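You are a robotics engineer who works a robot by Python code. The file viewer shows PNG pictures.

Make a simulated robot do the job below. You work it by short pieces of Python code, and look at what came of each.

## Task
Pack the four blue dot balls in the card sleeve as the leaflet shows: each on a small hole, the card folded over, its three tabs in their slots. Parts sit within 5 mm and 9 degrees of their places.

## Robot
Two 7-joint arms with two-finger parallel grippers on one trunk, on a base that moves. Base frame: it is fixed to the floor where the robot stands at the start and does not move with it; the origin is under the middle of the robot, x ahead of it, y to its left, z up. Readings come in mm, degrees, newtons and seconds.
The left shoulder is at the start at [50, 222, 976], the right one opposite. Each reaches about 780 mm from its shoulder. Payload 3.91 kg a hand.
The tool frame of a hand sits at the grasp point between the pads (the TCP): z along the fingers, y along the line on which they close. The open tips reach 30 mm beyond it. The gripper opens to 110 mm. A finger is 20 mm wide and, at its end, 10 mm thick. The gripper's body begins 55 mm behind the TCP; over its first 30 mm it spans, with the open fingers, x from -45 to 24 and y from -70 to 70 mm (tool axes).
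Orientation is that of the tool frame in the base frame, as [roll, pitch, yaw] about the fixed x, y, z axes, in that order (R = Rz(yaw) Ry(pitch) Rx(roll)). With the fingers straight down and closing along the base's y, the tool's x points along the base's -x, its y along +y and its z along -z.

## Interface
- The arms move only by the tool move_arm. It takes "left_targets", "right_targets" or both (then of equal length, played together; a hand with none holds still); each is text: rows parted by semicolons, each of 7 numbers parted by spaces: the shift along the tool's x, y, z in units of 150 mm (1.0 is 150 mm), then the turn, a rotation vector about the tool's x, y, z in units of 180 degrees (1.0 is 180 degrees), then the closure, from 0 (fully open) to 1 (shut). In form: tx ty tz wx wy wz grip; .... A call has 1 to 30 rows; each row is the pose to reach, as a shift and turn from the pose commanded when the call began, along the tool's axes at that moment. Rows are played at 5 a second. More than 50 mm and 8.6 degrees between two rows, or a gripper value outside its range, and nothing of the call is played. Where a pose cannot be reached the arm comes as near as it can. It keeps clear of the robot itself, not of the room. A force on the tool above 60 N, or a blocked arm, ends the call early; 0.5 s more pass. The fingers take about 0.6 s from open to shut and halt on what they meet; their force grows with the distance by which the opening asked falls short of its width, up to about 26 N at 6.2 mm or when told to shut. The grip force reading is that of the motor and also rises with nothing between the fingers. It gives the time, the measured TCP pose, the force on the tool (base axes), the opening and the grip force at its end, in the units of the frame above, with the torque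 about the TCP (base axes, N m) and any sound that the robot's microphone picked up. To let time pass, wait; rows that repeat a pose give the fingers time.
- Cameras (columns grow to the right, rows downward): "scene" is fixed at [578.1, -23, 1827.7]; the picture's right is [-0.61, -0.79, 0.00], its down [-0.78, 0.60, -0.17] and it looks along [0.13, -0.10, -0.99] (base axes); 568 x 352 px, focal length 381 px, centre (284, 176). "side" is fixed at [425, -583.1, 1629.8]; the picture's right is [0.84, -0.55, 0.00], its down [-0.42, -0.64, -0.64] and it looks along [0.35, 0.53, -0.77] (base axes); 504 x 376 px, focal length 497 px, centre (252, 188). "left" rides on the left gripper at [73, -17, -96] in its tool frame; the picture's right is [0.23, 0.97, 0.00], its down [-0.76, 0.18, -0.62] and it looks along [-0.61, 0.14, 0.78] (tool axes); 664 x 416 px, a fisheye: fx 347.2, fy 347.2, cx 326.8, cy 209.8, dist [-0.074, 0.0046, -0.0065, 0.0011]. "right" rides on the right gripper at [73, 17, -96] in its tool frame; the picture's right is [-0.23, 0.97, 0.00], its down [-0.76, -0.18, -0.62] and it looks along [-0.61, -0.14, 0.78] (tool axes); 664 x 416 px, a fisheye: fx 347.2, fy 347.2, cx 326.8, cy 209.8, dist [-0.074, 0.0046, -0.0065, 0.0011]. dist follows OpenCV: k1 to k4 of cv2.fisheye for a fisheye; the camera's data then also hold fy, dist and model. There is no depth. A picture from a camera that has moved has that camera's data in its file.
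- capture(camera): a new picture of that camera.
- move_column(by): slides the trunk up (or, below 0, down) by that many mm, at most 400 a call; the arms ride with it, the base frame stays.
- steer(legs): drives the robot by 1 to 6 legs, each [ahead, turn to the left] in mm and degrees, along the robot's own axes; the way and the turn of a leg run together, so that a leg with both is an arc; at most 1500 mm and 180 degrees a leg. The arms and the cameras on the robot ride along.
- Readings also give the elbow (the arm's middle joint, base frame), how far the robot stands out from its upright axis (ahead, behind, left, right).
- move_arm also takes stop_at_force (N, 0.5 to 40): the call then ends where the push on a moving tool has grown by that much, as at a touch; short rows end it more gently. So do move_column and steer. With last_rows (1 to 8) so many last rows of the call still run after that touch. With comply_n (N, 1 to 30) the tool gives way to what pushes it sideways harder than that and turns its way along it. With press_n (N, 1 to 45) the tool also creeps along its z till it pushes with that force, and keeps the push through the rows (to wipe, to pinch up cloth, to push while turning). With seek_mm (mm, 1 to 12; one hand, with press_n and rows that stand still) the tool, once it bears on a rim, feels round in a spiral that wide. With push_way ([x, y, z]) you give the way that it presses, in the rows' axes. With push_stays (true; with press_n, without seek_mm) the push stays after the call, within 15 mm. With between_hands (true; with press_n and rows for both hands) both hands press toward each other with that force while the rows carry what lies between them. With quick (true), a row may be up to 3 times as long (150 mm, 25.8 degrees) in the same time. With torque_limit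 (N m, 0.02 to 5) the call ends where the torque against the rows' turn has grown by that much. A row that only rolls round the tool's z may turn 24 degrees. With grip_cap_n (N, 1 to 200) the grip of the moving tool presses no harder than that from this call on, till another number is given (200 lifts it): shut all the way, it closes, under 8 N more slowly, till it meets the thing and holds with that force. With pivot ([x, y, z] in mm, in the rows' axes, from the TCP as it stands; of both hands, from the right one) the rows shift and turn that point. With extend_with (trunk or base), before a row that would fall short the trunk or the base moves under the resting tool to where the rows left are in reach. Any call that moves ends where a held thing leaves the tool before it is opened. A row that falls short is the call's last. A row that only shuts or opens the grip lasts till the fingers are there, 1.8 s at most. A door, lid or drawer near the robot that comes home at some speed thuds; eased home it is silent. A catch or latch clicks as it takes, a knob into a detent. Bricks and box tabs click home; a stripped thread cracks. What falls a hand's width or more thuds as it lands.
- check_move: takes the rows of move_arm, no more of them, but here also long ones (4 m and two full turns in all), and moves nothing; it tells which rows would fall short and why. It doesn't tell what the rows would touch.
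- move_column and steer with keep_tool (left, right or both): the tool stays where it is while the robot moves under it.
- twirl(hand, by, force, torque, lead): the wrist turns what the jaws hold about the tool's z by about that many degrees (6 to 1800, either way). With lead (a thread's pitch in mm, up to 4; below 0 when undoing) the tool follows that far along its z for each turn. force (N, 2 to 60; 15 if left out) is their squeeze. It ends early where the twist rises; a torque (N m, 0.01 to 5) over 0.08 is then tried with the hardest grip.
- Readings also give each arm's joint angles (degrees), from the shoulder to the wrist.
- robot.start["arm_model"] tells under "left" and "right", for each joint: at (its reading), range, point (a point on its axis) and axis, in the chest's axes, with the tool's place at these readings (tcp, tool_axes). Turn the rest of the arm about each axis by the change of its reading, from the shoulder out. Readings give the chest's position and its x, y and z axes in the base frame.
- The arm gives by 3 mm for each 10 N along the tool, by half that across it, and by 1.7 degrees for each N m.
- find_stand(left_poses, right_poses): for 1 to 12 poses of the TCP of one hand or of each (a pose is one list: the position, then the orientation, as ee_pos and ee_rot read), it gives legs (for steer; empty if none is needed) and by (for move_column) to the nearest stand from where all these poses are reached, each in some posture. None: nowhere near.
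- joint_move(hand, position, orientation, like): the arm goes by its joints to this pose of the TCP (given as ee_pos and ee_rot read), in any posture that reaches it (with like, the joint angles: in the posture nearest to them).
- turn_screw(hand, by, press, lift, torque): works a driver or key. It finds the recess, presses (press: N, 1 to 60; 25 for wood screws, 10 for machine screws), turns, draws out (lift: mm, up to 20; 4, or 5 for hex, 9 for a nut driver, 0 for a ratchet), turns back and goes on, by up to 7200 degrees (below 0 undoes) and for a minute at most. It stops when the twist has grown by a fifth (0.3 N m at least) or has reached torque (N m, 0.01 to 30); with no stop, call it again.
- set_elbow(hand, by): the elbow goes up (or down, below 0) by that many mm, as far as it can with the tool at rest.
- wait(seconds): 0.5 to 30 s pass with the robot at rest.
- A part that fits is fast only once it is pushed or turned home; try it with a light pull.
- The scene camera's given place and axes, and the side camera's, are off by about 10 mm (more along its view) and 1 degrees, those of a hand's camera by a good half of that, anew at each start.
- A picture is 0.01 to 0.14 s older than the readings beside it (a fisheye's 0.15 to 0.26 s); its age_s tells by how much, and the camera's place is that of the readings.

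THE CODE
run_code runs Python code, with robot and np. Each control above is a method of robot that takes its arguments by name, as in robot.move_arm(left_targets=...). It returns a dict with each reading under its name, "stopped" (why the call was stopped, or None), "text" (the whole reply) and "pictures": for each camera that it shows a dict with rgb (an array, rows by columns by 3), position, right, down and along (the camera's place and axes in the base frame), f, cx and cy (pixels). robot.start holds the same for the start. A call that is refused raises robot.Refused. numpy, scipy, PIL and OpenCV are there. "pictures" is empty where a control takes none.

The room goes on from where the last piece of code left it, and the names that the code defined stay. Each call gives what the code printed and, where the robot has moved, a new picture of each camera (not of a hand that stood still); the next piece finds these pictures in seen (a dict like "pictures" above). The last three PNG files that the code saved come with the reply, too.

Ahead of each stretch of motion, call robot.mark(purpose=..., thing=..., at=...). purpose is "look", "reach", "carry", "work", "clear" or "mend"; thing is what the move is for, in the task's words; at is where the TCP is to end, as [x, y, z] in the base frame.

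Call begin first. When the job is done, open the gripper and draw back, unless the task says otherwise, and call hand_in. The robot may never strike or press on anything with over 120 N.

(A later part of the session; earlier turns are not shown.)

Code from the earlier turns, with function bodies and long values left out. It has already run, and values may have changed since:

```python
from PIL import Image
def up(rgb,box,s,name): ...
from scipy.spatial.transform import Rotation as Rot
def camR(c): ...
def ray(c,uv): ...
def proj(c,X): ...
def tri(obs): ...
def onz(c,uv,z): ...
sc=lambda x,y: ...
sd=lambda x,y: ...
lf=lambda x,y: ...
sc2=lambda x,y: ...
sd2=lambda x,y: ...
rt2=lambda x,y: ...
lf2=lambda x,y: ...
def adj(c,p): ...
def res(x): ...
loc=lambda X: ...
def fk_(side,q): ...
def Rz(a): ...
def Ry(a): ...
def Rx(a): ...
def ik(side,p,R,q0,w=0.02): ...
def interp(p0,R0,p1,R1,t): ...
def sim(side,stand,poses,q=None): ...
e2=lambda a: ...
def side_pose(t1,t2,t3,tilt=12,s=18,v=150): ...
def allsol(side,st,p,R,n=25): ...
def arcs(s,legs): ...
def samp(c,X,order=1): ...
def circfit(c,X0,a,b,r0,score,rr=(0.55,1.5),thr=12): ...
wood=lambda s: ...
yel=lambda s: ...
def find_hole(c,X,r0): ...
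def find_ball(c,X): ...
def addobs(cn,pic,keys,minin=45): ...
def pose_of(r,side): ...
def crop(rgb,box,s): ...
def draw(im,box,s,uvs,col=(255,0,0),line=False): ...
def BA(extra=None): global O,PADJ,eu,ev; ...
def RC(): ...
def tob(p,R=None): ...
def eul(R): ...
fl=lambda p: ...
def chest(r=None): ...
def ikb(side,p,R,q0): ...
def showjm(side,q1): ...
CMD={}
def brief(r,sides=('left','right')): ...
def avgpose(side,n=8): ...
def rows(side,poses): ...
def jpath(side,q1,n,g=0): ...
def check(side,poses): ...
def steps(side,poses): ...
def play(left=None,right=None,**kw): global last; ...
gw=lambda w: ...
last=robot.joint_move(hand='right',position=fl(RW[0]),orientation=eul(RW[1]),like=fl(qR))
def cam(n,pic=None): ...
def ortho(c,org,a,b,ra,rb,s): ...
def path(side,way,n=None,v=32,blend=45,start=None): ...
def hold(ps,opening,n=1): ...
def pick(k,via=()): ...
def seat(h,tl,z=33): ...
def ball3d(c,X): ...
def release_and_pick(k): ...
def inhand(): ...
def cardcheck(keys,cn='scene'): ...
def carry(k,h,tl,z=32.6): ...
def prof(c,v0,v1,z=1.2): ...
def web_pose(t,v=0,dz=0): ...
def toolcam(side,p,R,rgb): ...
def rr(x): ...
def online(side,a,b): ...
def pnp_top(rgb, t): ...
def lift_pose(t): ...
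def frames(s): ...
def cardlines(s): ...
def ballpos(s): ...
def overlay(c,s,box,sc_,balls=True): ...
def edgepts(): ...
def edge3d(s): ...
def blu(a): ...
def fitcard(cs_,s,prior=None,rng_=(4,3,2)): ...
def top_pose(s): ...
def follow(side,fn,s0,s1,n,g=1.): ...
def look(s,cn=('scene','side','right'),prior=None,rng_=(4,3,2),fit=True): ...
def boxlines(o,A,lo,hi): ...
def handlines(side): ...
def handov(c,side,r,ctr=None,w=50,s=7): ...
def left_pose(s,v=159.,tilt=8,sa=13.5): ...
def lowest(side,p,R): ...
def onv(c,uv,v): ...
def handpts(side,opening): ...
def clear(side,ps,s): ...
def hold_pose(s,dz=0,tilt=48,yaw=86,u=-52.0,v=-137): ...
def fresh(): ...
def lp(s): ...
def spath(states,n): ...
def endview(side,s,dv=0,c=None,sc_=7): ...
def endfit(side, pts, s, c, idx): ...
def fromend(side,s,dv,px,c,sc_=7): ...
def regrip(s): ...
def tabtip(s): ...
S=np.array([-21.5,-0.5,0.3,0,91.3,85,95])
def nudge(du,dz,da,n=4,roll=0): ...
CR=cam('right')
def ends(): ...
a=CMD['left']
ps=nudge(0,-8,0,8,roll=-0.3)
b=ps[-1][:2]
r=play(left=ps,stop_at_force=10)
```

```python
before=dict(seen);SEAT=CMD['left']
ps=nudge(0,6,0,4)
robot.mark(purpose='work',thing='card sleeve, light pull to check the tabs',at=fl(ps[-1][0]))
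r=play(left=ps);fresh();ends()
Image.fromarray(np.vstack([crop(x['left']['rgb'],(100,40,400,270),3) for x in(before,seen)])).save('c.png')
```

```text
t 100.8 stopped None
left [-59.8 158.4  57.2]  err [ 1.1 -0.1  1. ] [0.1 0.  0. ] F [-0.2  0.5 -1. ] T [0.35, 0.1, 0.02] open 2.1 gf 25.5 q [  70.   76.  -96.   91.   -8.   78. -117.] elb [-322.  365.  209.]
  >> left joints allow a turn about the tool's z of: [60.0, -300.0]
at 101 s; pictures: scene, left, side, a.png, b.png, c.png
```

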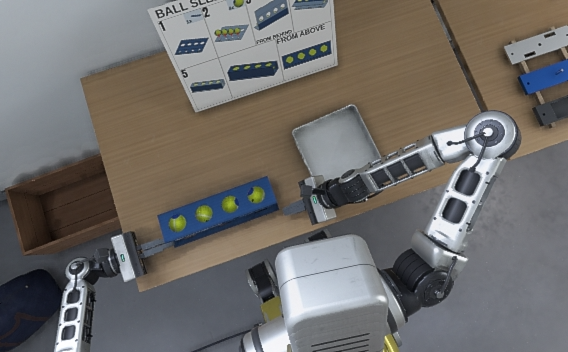

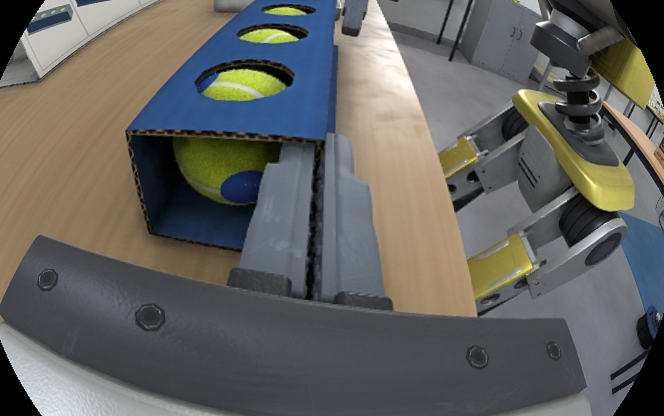

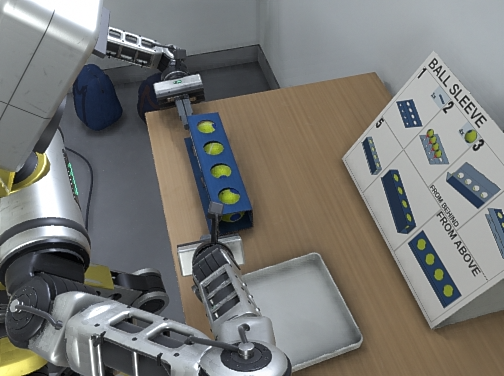

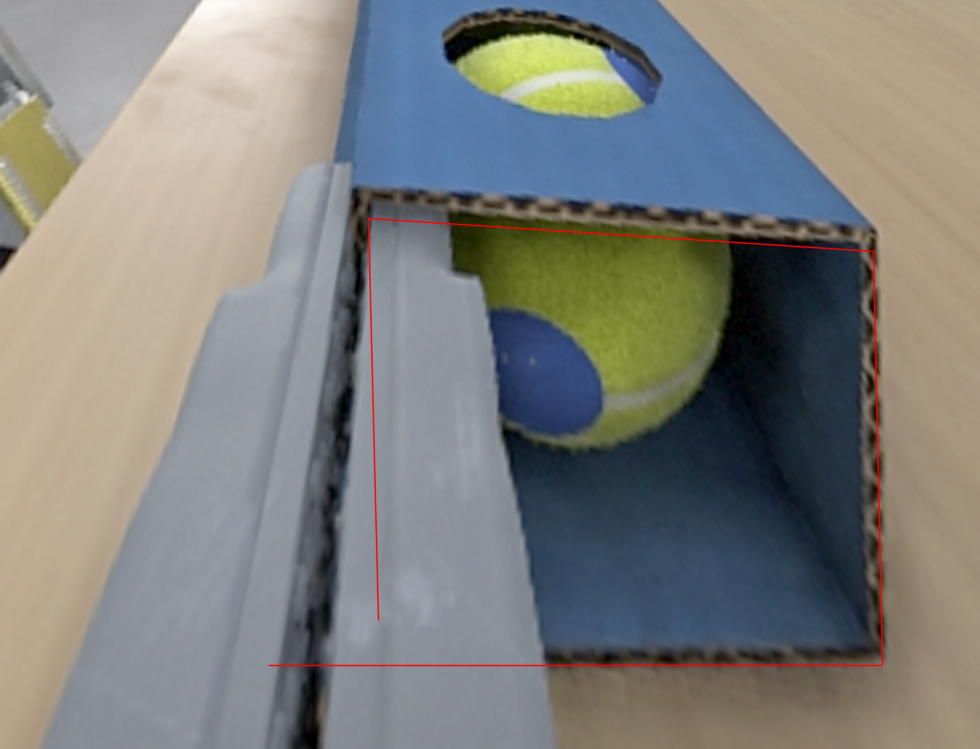

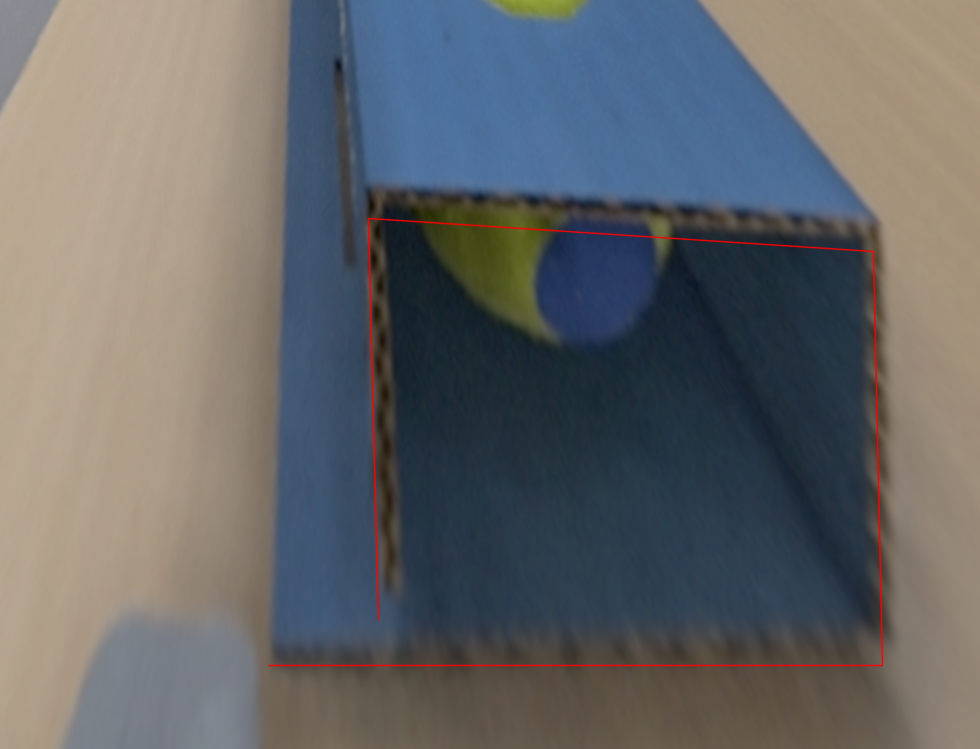

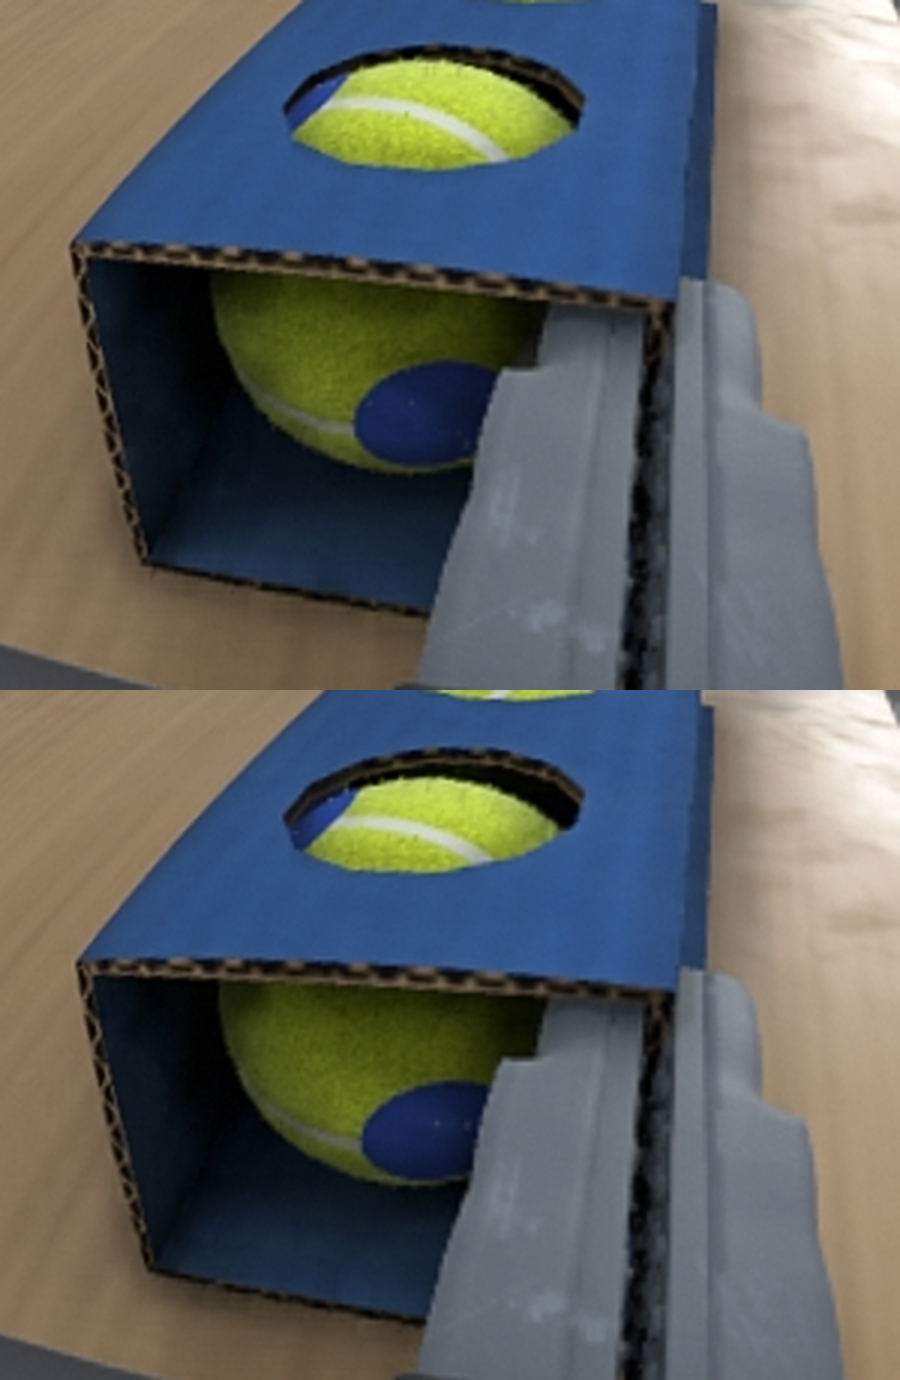

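```python
ps=nudge(1.6,-2.0,-2.6,4,roll=0.2)
robot.mark(purpose='work',thing='card sleeve, press the three tabs home again',at=fl(ps[-1][0]-[0,0,5]))
r=play(left=ps);fresh();ends()
```

```text
t 101.8 stopped None
left [-57.9 157.7  53.7]  err [ 1.9 -0.8 -0.6] [-0.2 -0.   0.3] F [-0.4 -0.   0.2] T [0.36, 0.1, -0.04] open 2.1 gf 26.7 q [  70.   76.  -96.   90.   -8.   79. -115.] elb [-318.  366.  207.]
  >> left joints allow a turn about the tool's z of: [60.0, -300.0]
at 102 s; pictures: scene, left, side, a.png, b.png
```

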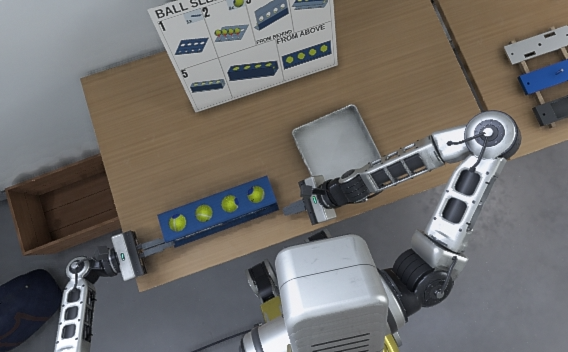

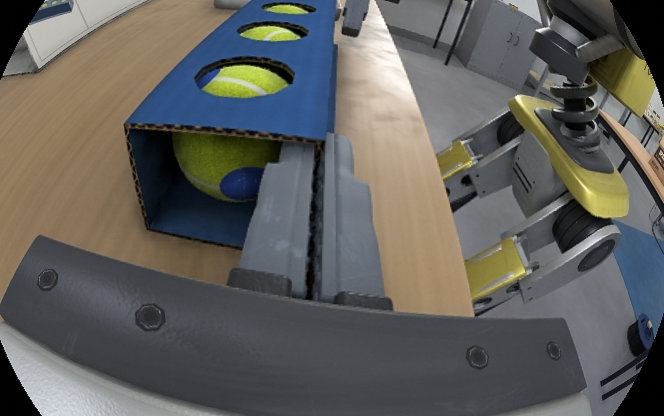

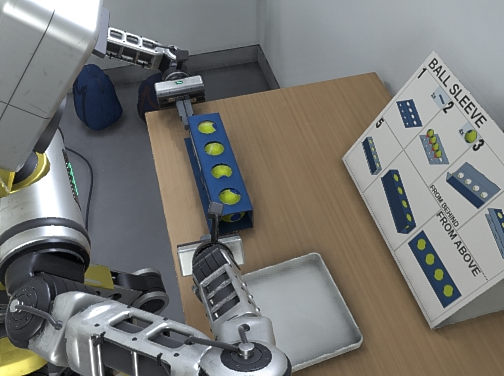

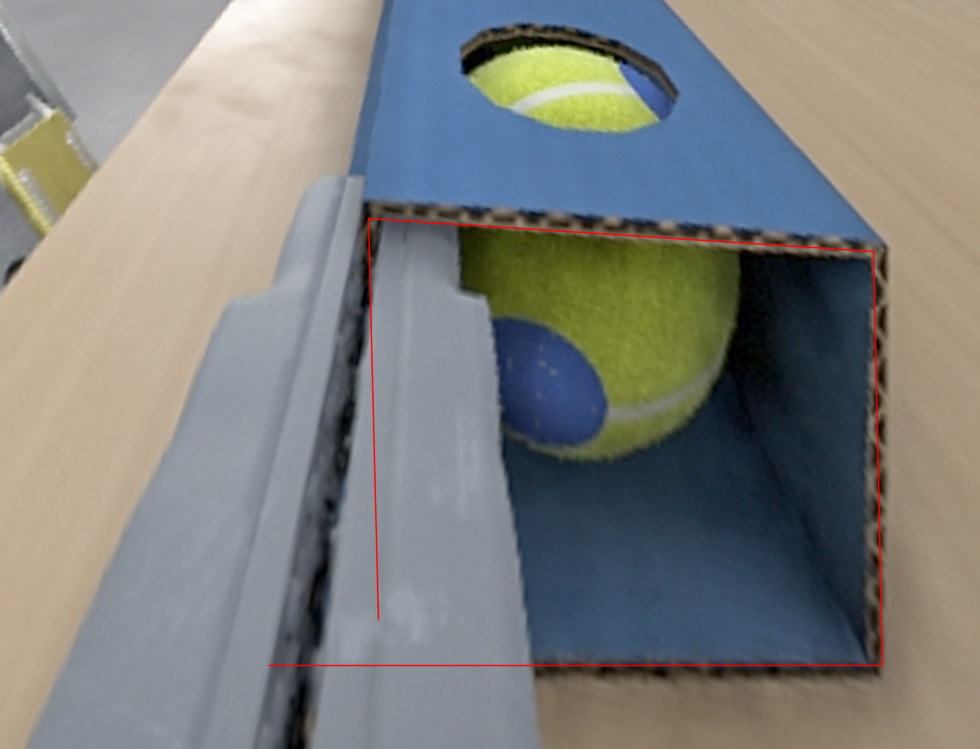

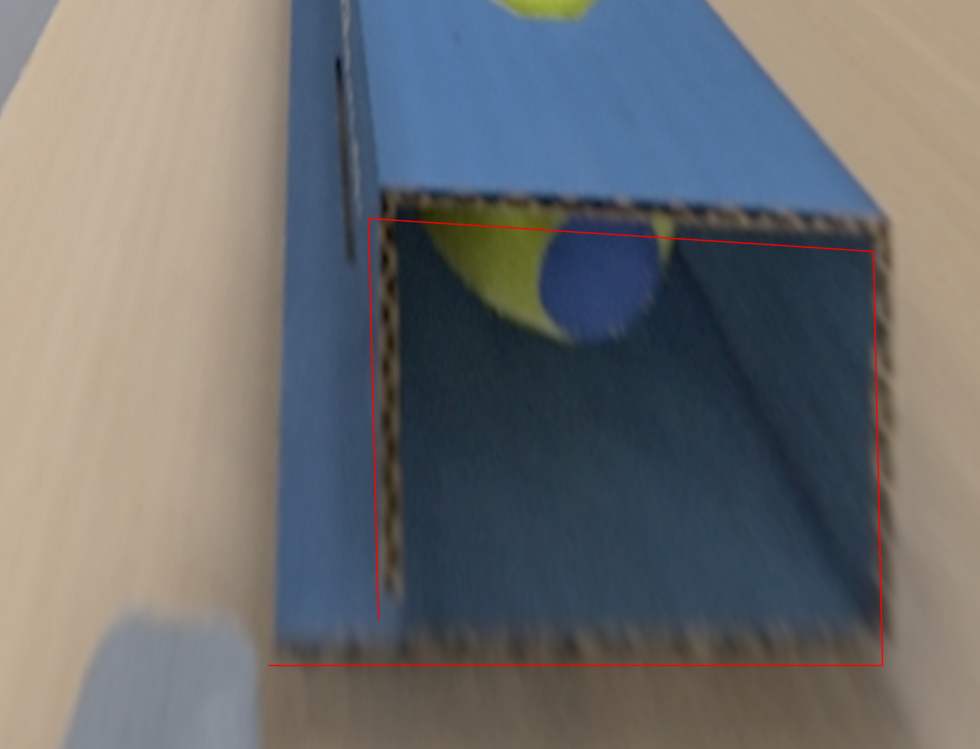

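```python
ps=nudge(-0.1,-5.5,-0.9,6,roll=0.7)
r=play(left=ps)
p,R=CMD['left']
r=play(left=[(p,R,1.)]*8,press_n=22,push_way=fl(R.T@[0,0,-1]),push_stays=True)
fresh();ends()
```

```text
t 103.3 stopped None
left [-58.5 159.7  51. ]  err [1.5 1.1 2. ] [-0.5 -0.7  0.1] F [-1.9  0.7  3.8] T [0.29, -0.09, -0.02] open 2.1 gf 26.1 q [  69.   75.  -96.   90.   -9.   79. -115.] elb [-317.  364.  201.]
  >> left joints allow a turn about the tool's z of: [60.0, -300.0]
  >> heard: click, click, click
t 105.0 stopped None
left [-59.3 158.6  48.2]  err [ 0.7 -0.  -0.8] [-1.7 -1.4 -0.3] F [-7.5  3.  22.1] T [-0.12, -0.21, -0.06] open 1.7 gf 26.3 q [  68.   75.  -96.   89.   -8.   80. -116.] elb [-314.  363.  202.]
  >> left joints allow a turn about the tool's z of: [60.0, -300.0]
at 105 s; pictures: scene, left, side, a.png, b.png
```

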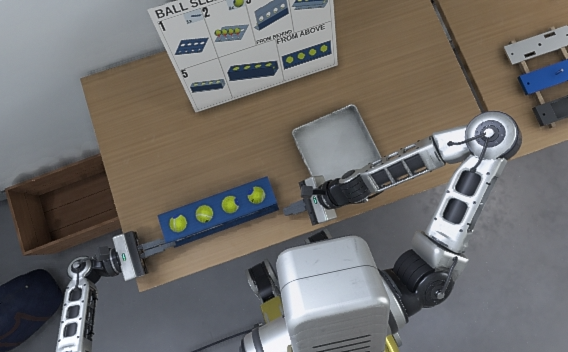

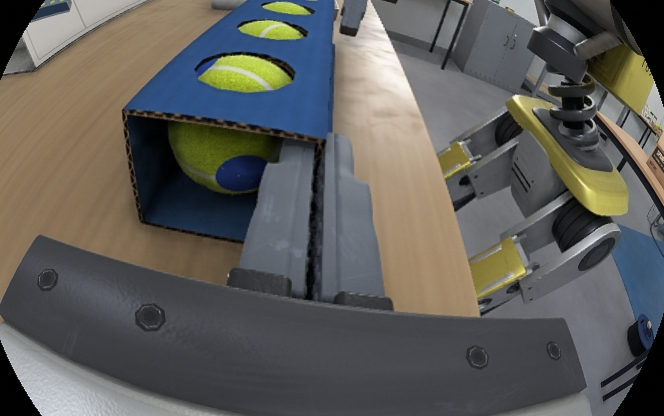

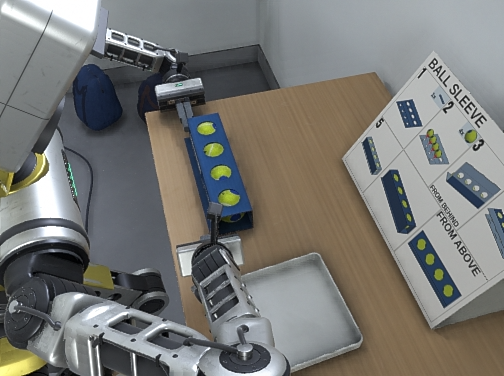

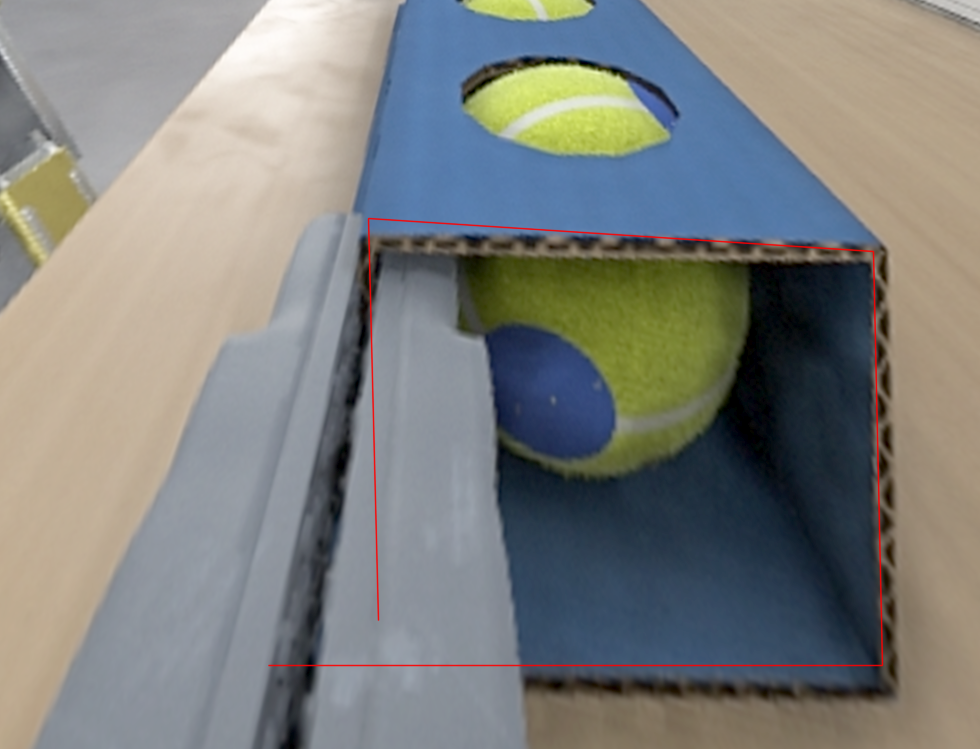

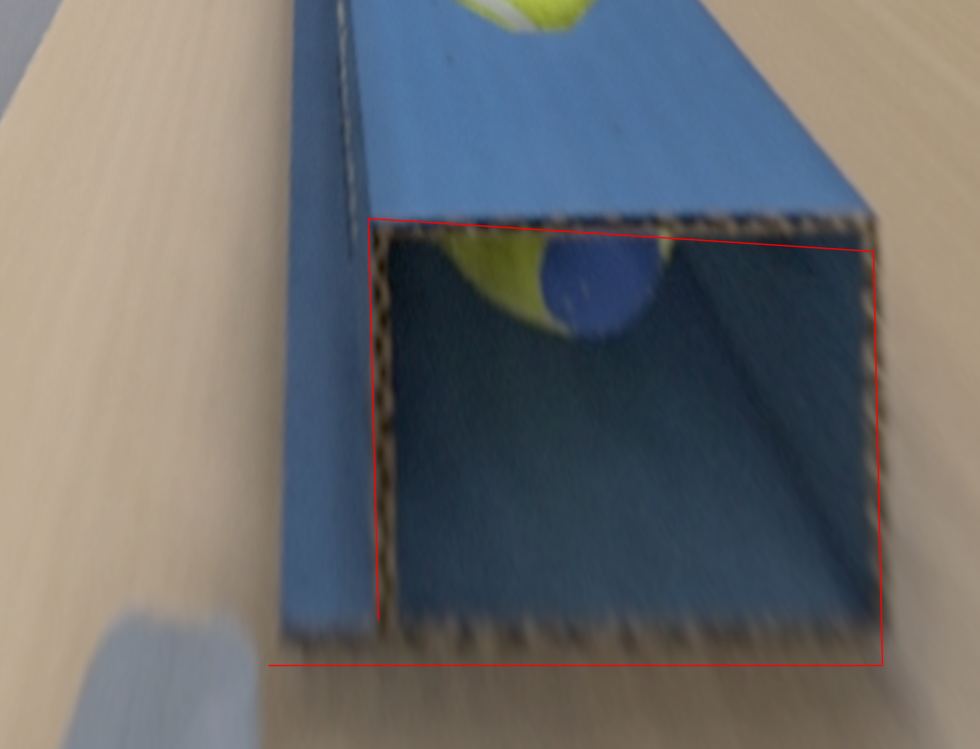

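```python
CMD['left']=(CMD['left'][0]+[0,0,-5.5],CMD['left'][1])
ps=nudge(0,9,0,9)
robot.mark(purpose='work',thing='card sleeve, light pull to check the tabs',at=fl(ps[-1][0]))
r=play(left=ps);fresh();ends()
```

```text
t 107.0 stopped None
left [-57.8 158.9  49.2]  err [ 2.2  0.3 -3.3] [-1.6 -0.7  0.1] F [-0.1  0.6  0.4] T [-0.43, -0.15, -0.11] open 1.7 gf 26.7 q [  68.   75.  -96.   89.   -8.   79. -116.] elb [-320.  366.  200.]
  >> left joints allow a turn about the tool's z of: [60.0, -300.0]
at 107 s; pictures: scene, left, side, a.png, b.png
```

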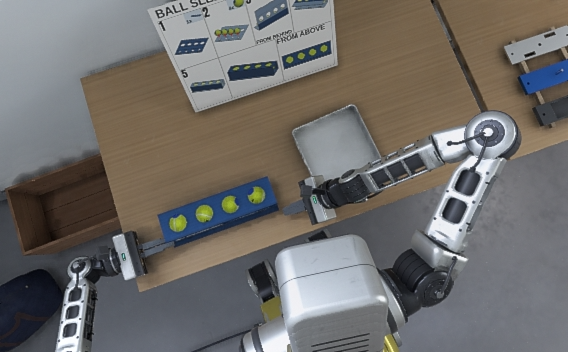

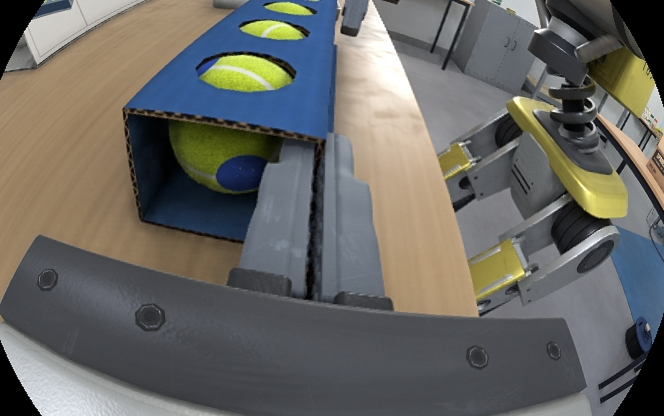

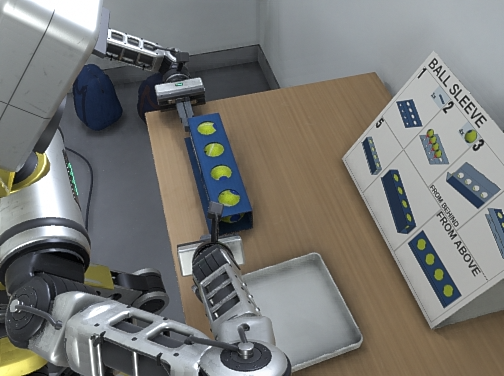

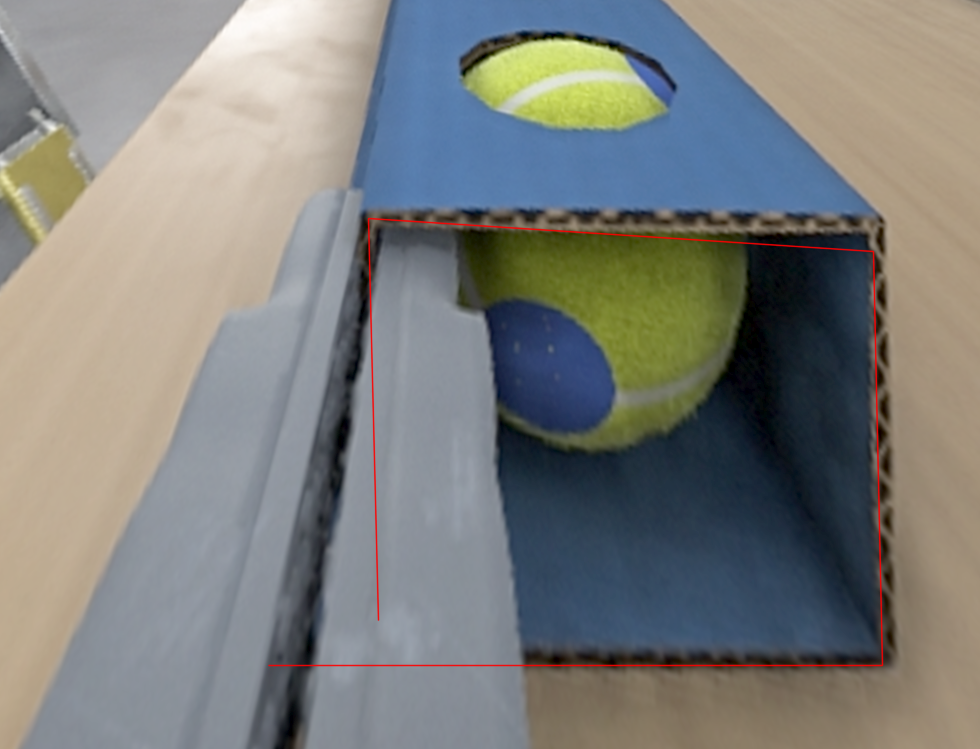

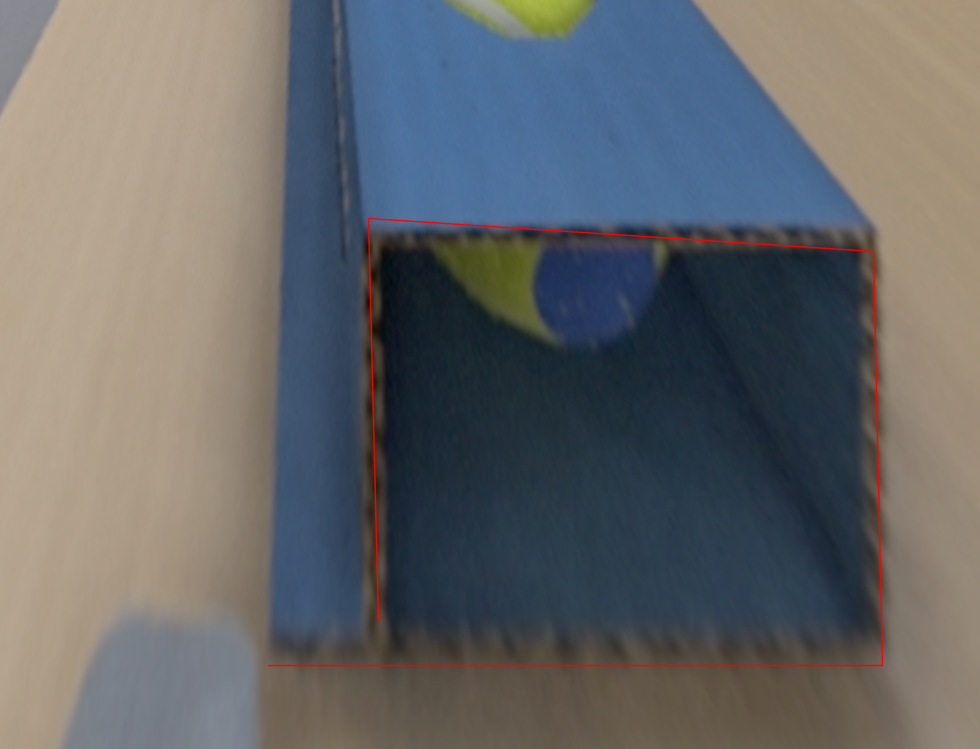

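```python
pm,Rm=pose_of(last,'left');CMD['left']=(pm-RC()@[1.7,0,1.3],Rm);SEAT=CMD['left'];before=dict(seen)
ps=nudge(0,4,0.8,5,roll=-0.4)
r=play(left=ps);fresh();ends()
```

```text
t 108.2 stopped None
left [-58.6 158.6  51.9]  err [ 0.8 -0.3  0.1] [0.8 0.8 0. ] F [-0.1 -1.1 -0.1] T [-0.33, 0.07, -0.01] open 1.8 gf 26.3 q [  69.   75.  -95.   90.   -8.   79. -115.] elb [-321.  361.  202.]
  >> left joints allow a turn about the tool's z of: [60.0, -300.0]
at 108 s; pictures: scene, left, side, a.png, b.png
```

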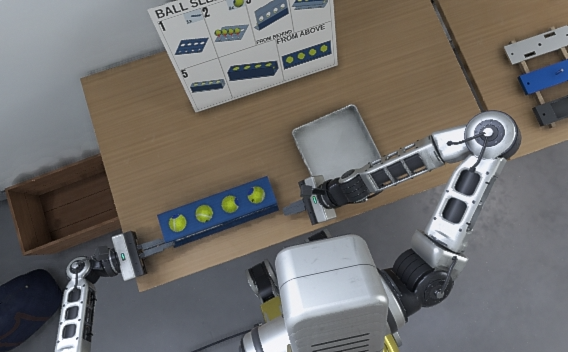

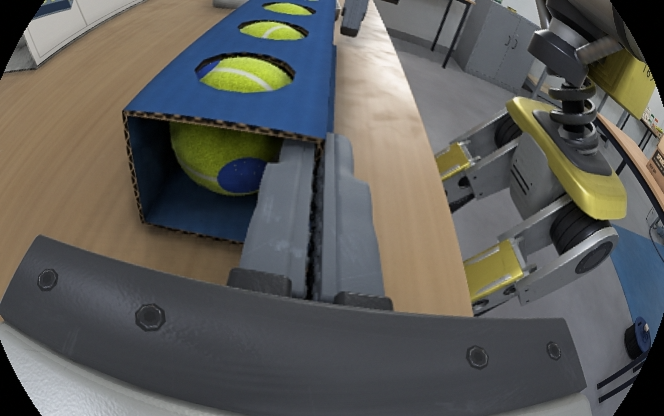

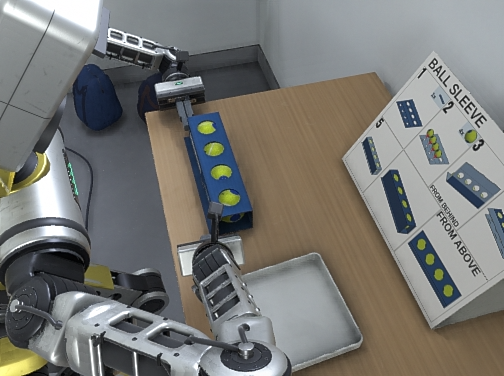

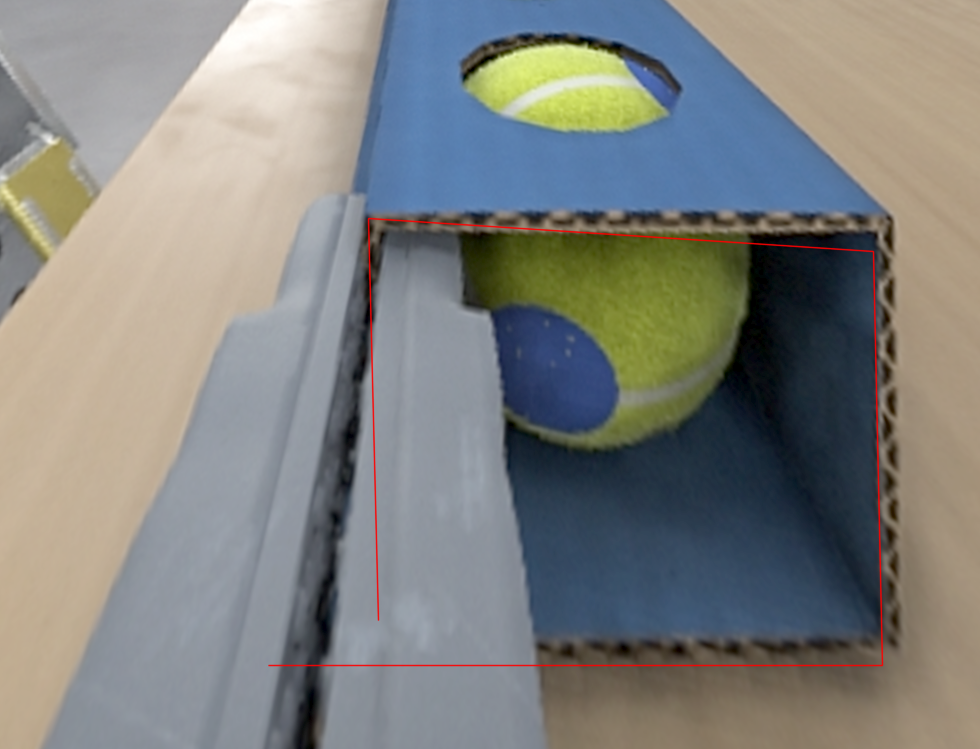

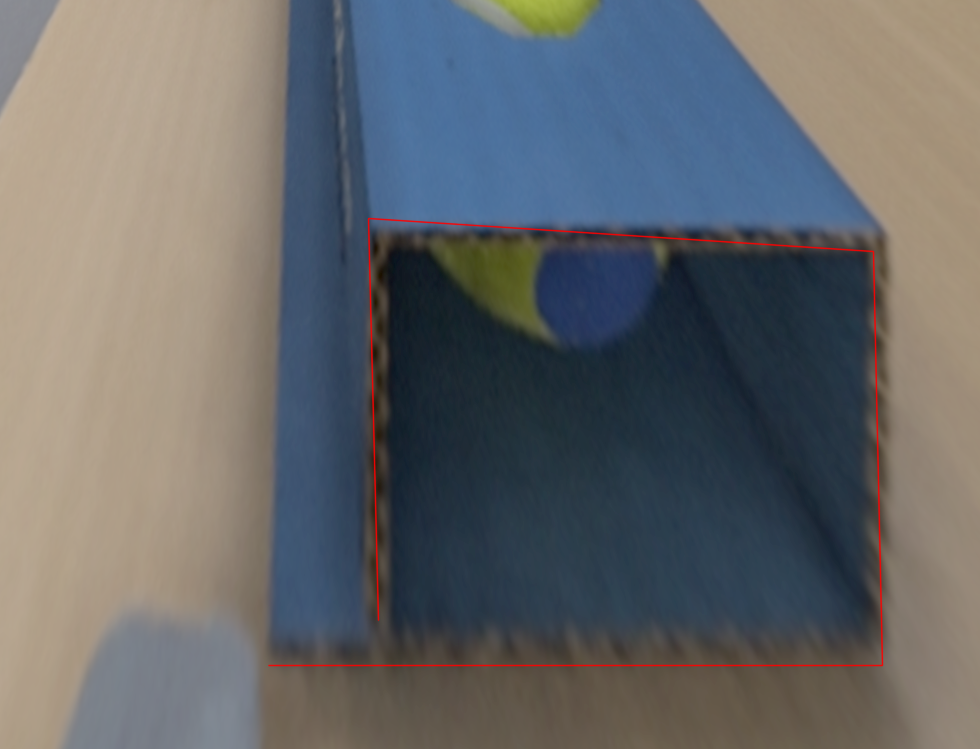

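```python
UP1=CMD['left']
ps=nudge(0,0.5,0,5,roll=-1.7)
r=play(left=ps);fresh();ends()
```

```text
t 109.5 stopped None
left [-57.8 158.4  52.5]  err [ 1.6 -0.   0.6] [2.  0.7 0.3] F [ 0.2  0.2 -0.5] T [0.36, 0.11, 0.01] open 1.8 gf 26.5 q [  68.   75.  -95.   90.   -8.   79. -115.] elb [-321.  365.  203.]
  >> left joints allow a turn about the tool's z of: [60.0, -300.0]
at 110 s; pictures: scene, side, a.png, b.png
```

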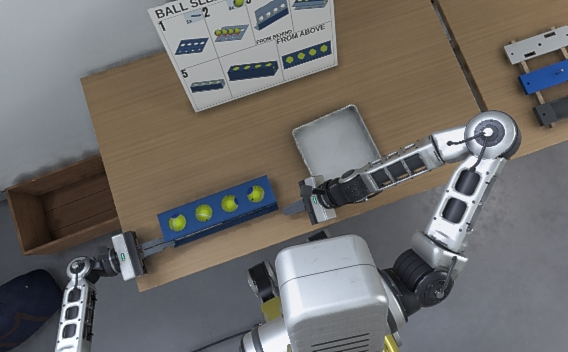

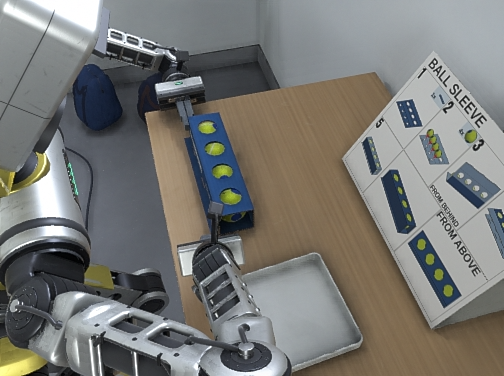

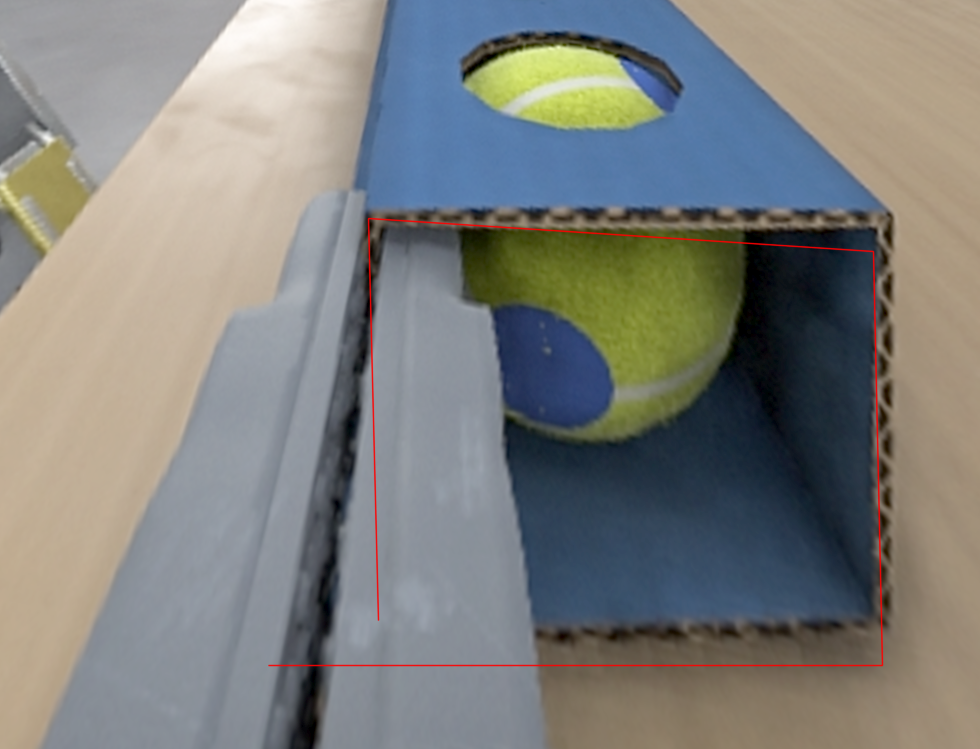

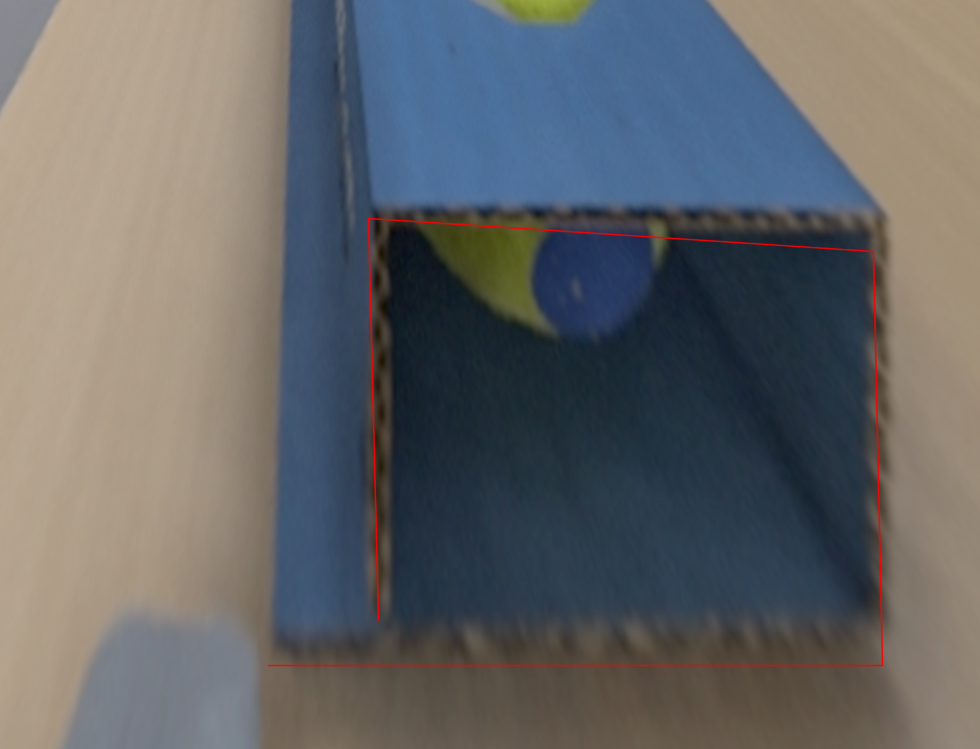

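```python
ps=nudge(0,-7,0,7,roll=2.0)
robot.mark(purpose='work',thing='card sleeve, press the three tabs home',at=fl(ps[-1][0]))
r=play(left=ps+[ps[-1]]*3);fresh();ends()
```

```text
t 111.6 stopped None
left [-60.1 158.6  48.3]  err [-0.8 -0.3  2.9] [ 0.2 -0.1  0.3] F [-1.8  1.9  6.7] T [-0.21, -0.22, 0.01] open 1.9 gf 26.0 q [  68.   75.  -95.   89.   -8.   79. -116.] elb [-319.  365.  201.]
  >> left joints allow a turn about the tool's z of: [60.0, -300.0]
  >> heard: click, click, click
at 112 s; pictures: scene, left, side, a.png, b.png
```

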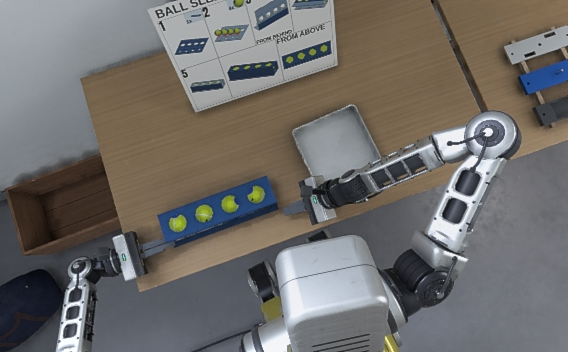

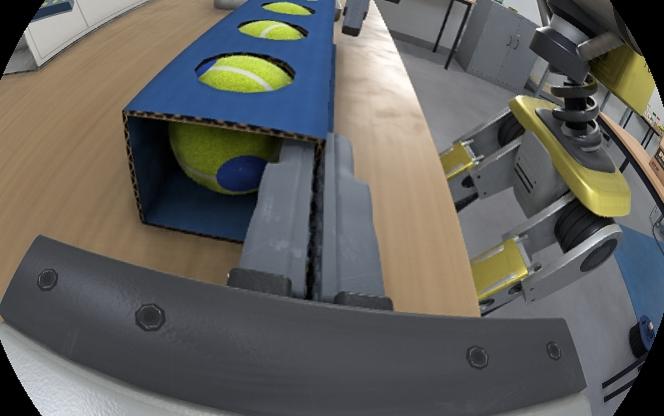

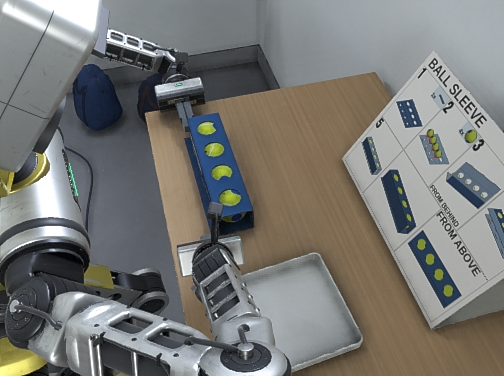

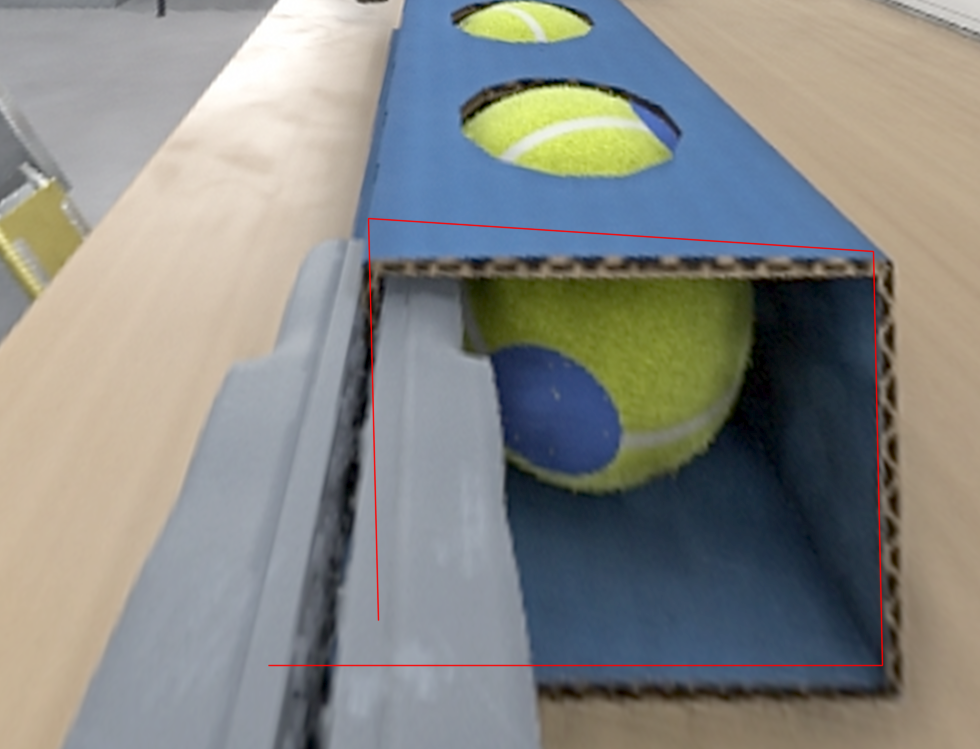

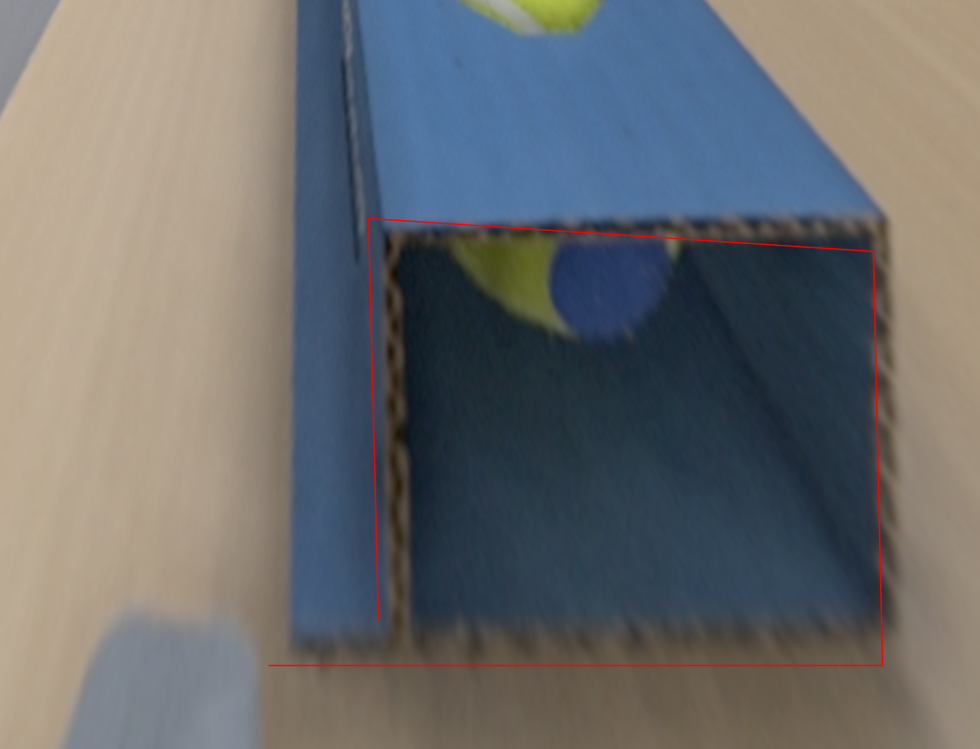

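```python
p,R=CMD['left']
robot.mark(purpose='clear',thing='card sleeve, flap with the tabs',at=fl(p))
r=play(left=[(p,R,gw(9))]*3);fresh();ends()
```

```text
t 113.5 stopped None
left [-60.2 158.7  48.2]  err [-0.8 -0.2  2.8] [ 0.  -0.4  0. ] F [0.2 0.6 0.1] T [0.02, 0.02, 0.01] open 9.5 gf 0.1 q [  68.   75.  -95.   90.   -8.   79. -117.] elb [-319.  365.  201.]
  >> left joints allow a turn about the tool's z of: [60.0, -300.0]
at 113 s; pictures: scene, left, side, a.png, b.png
```

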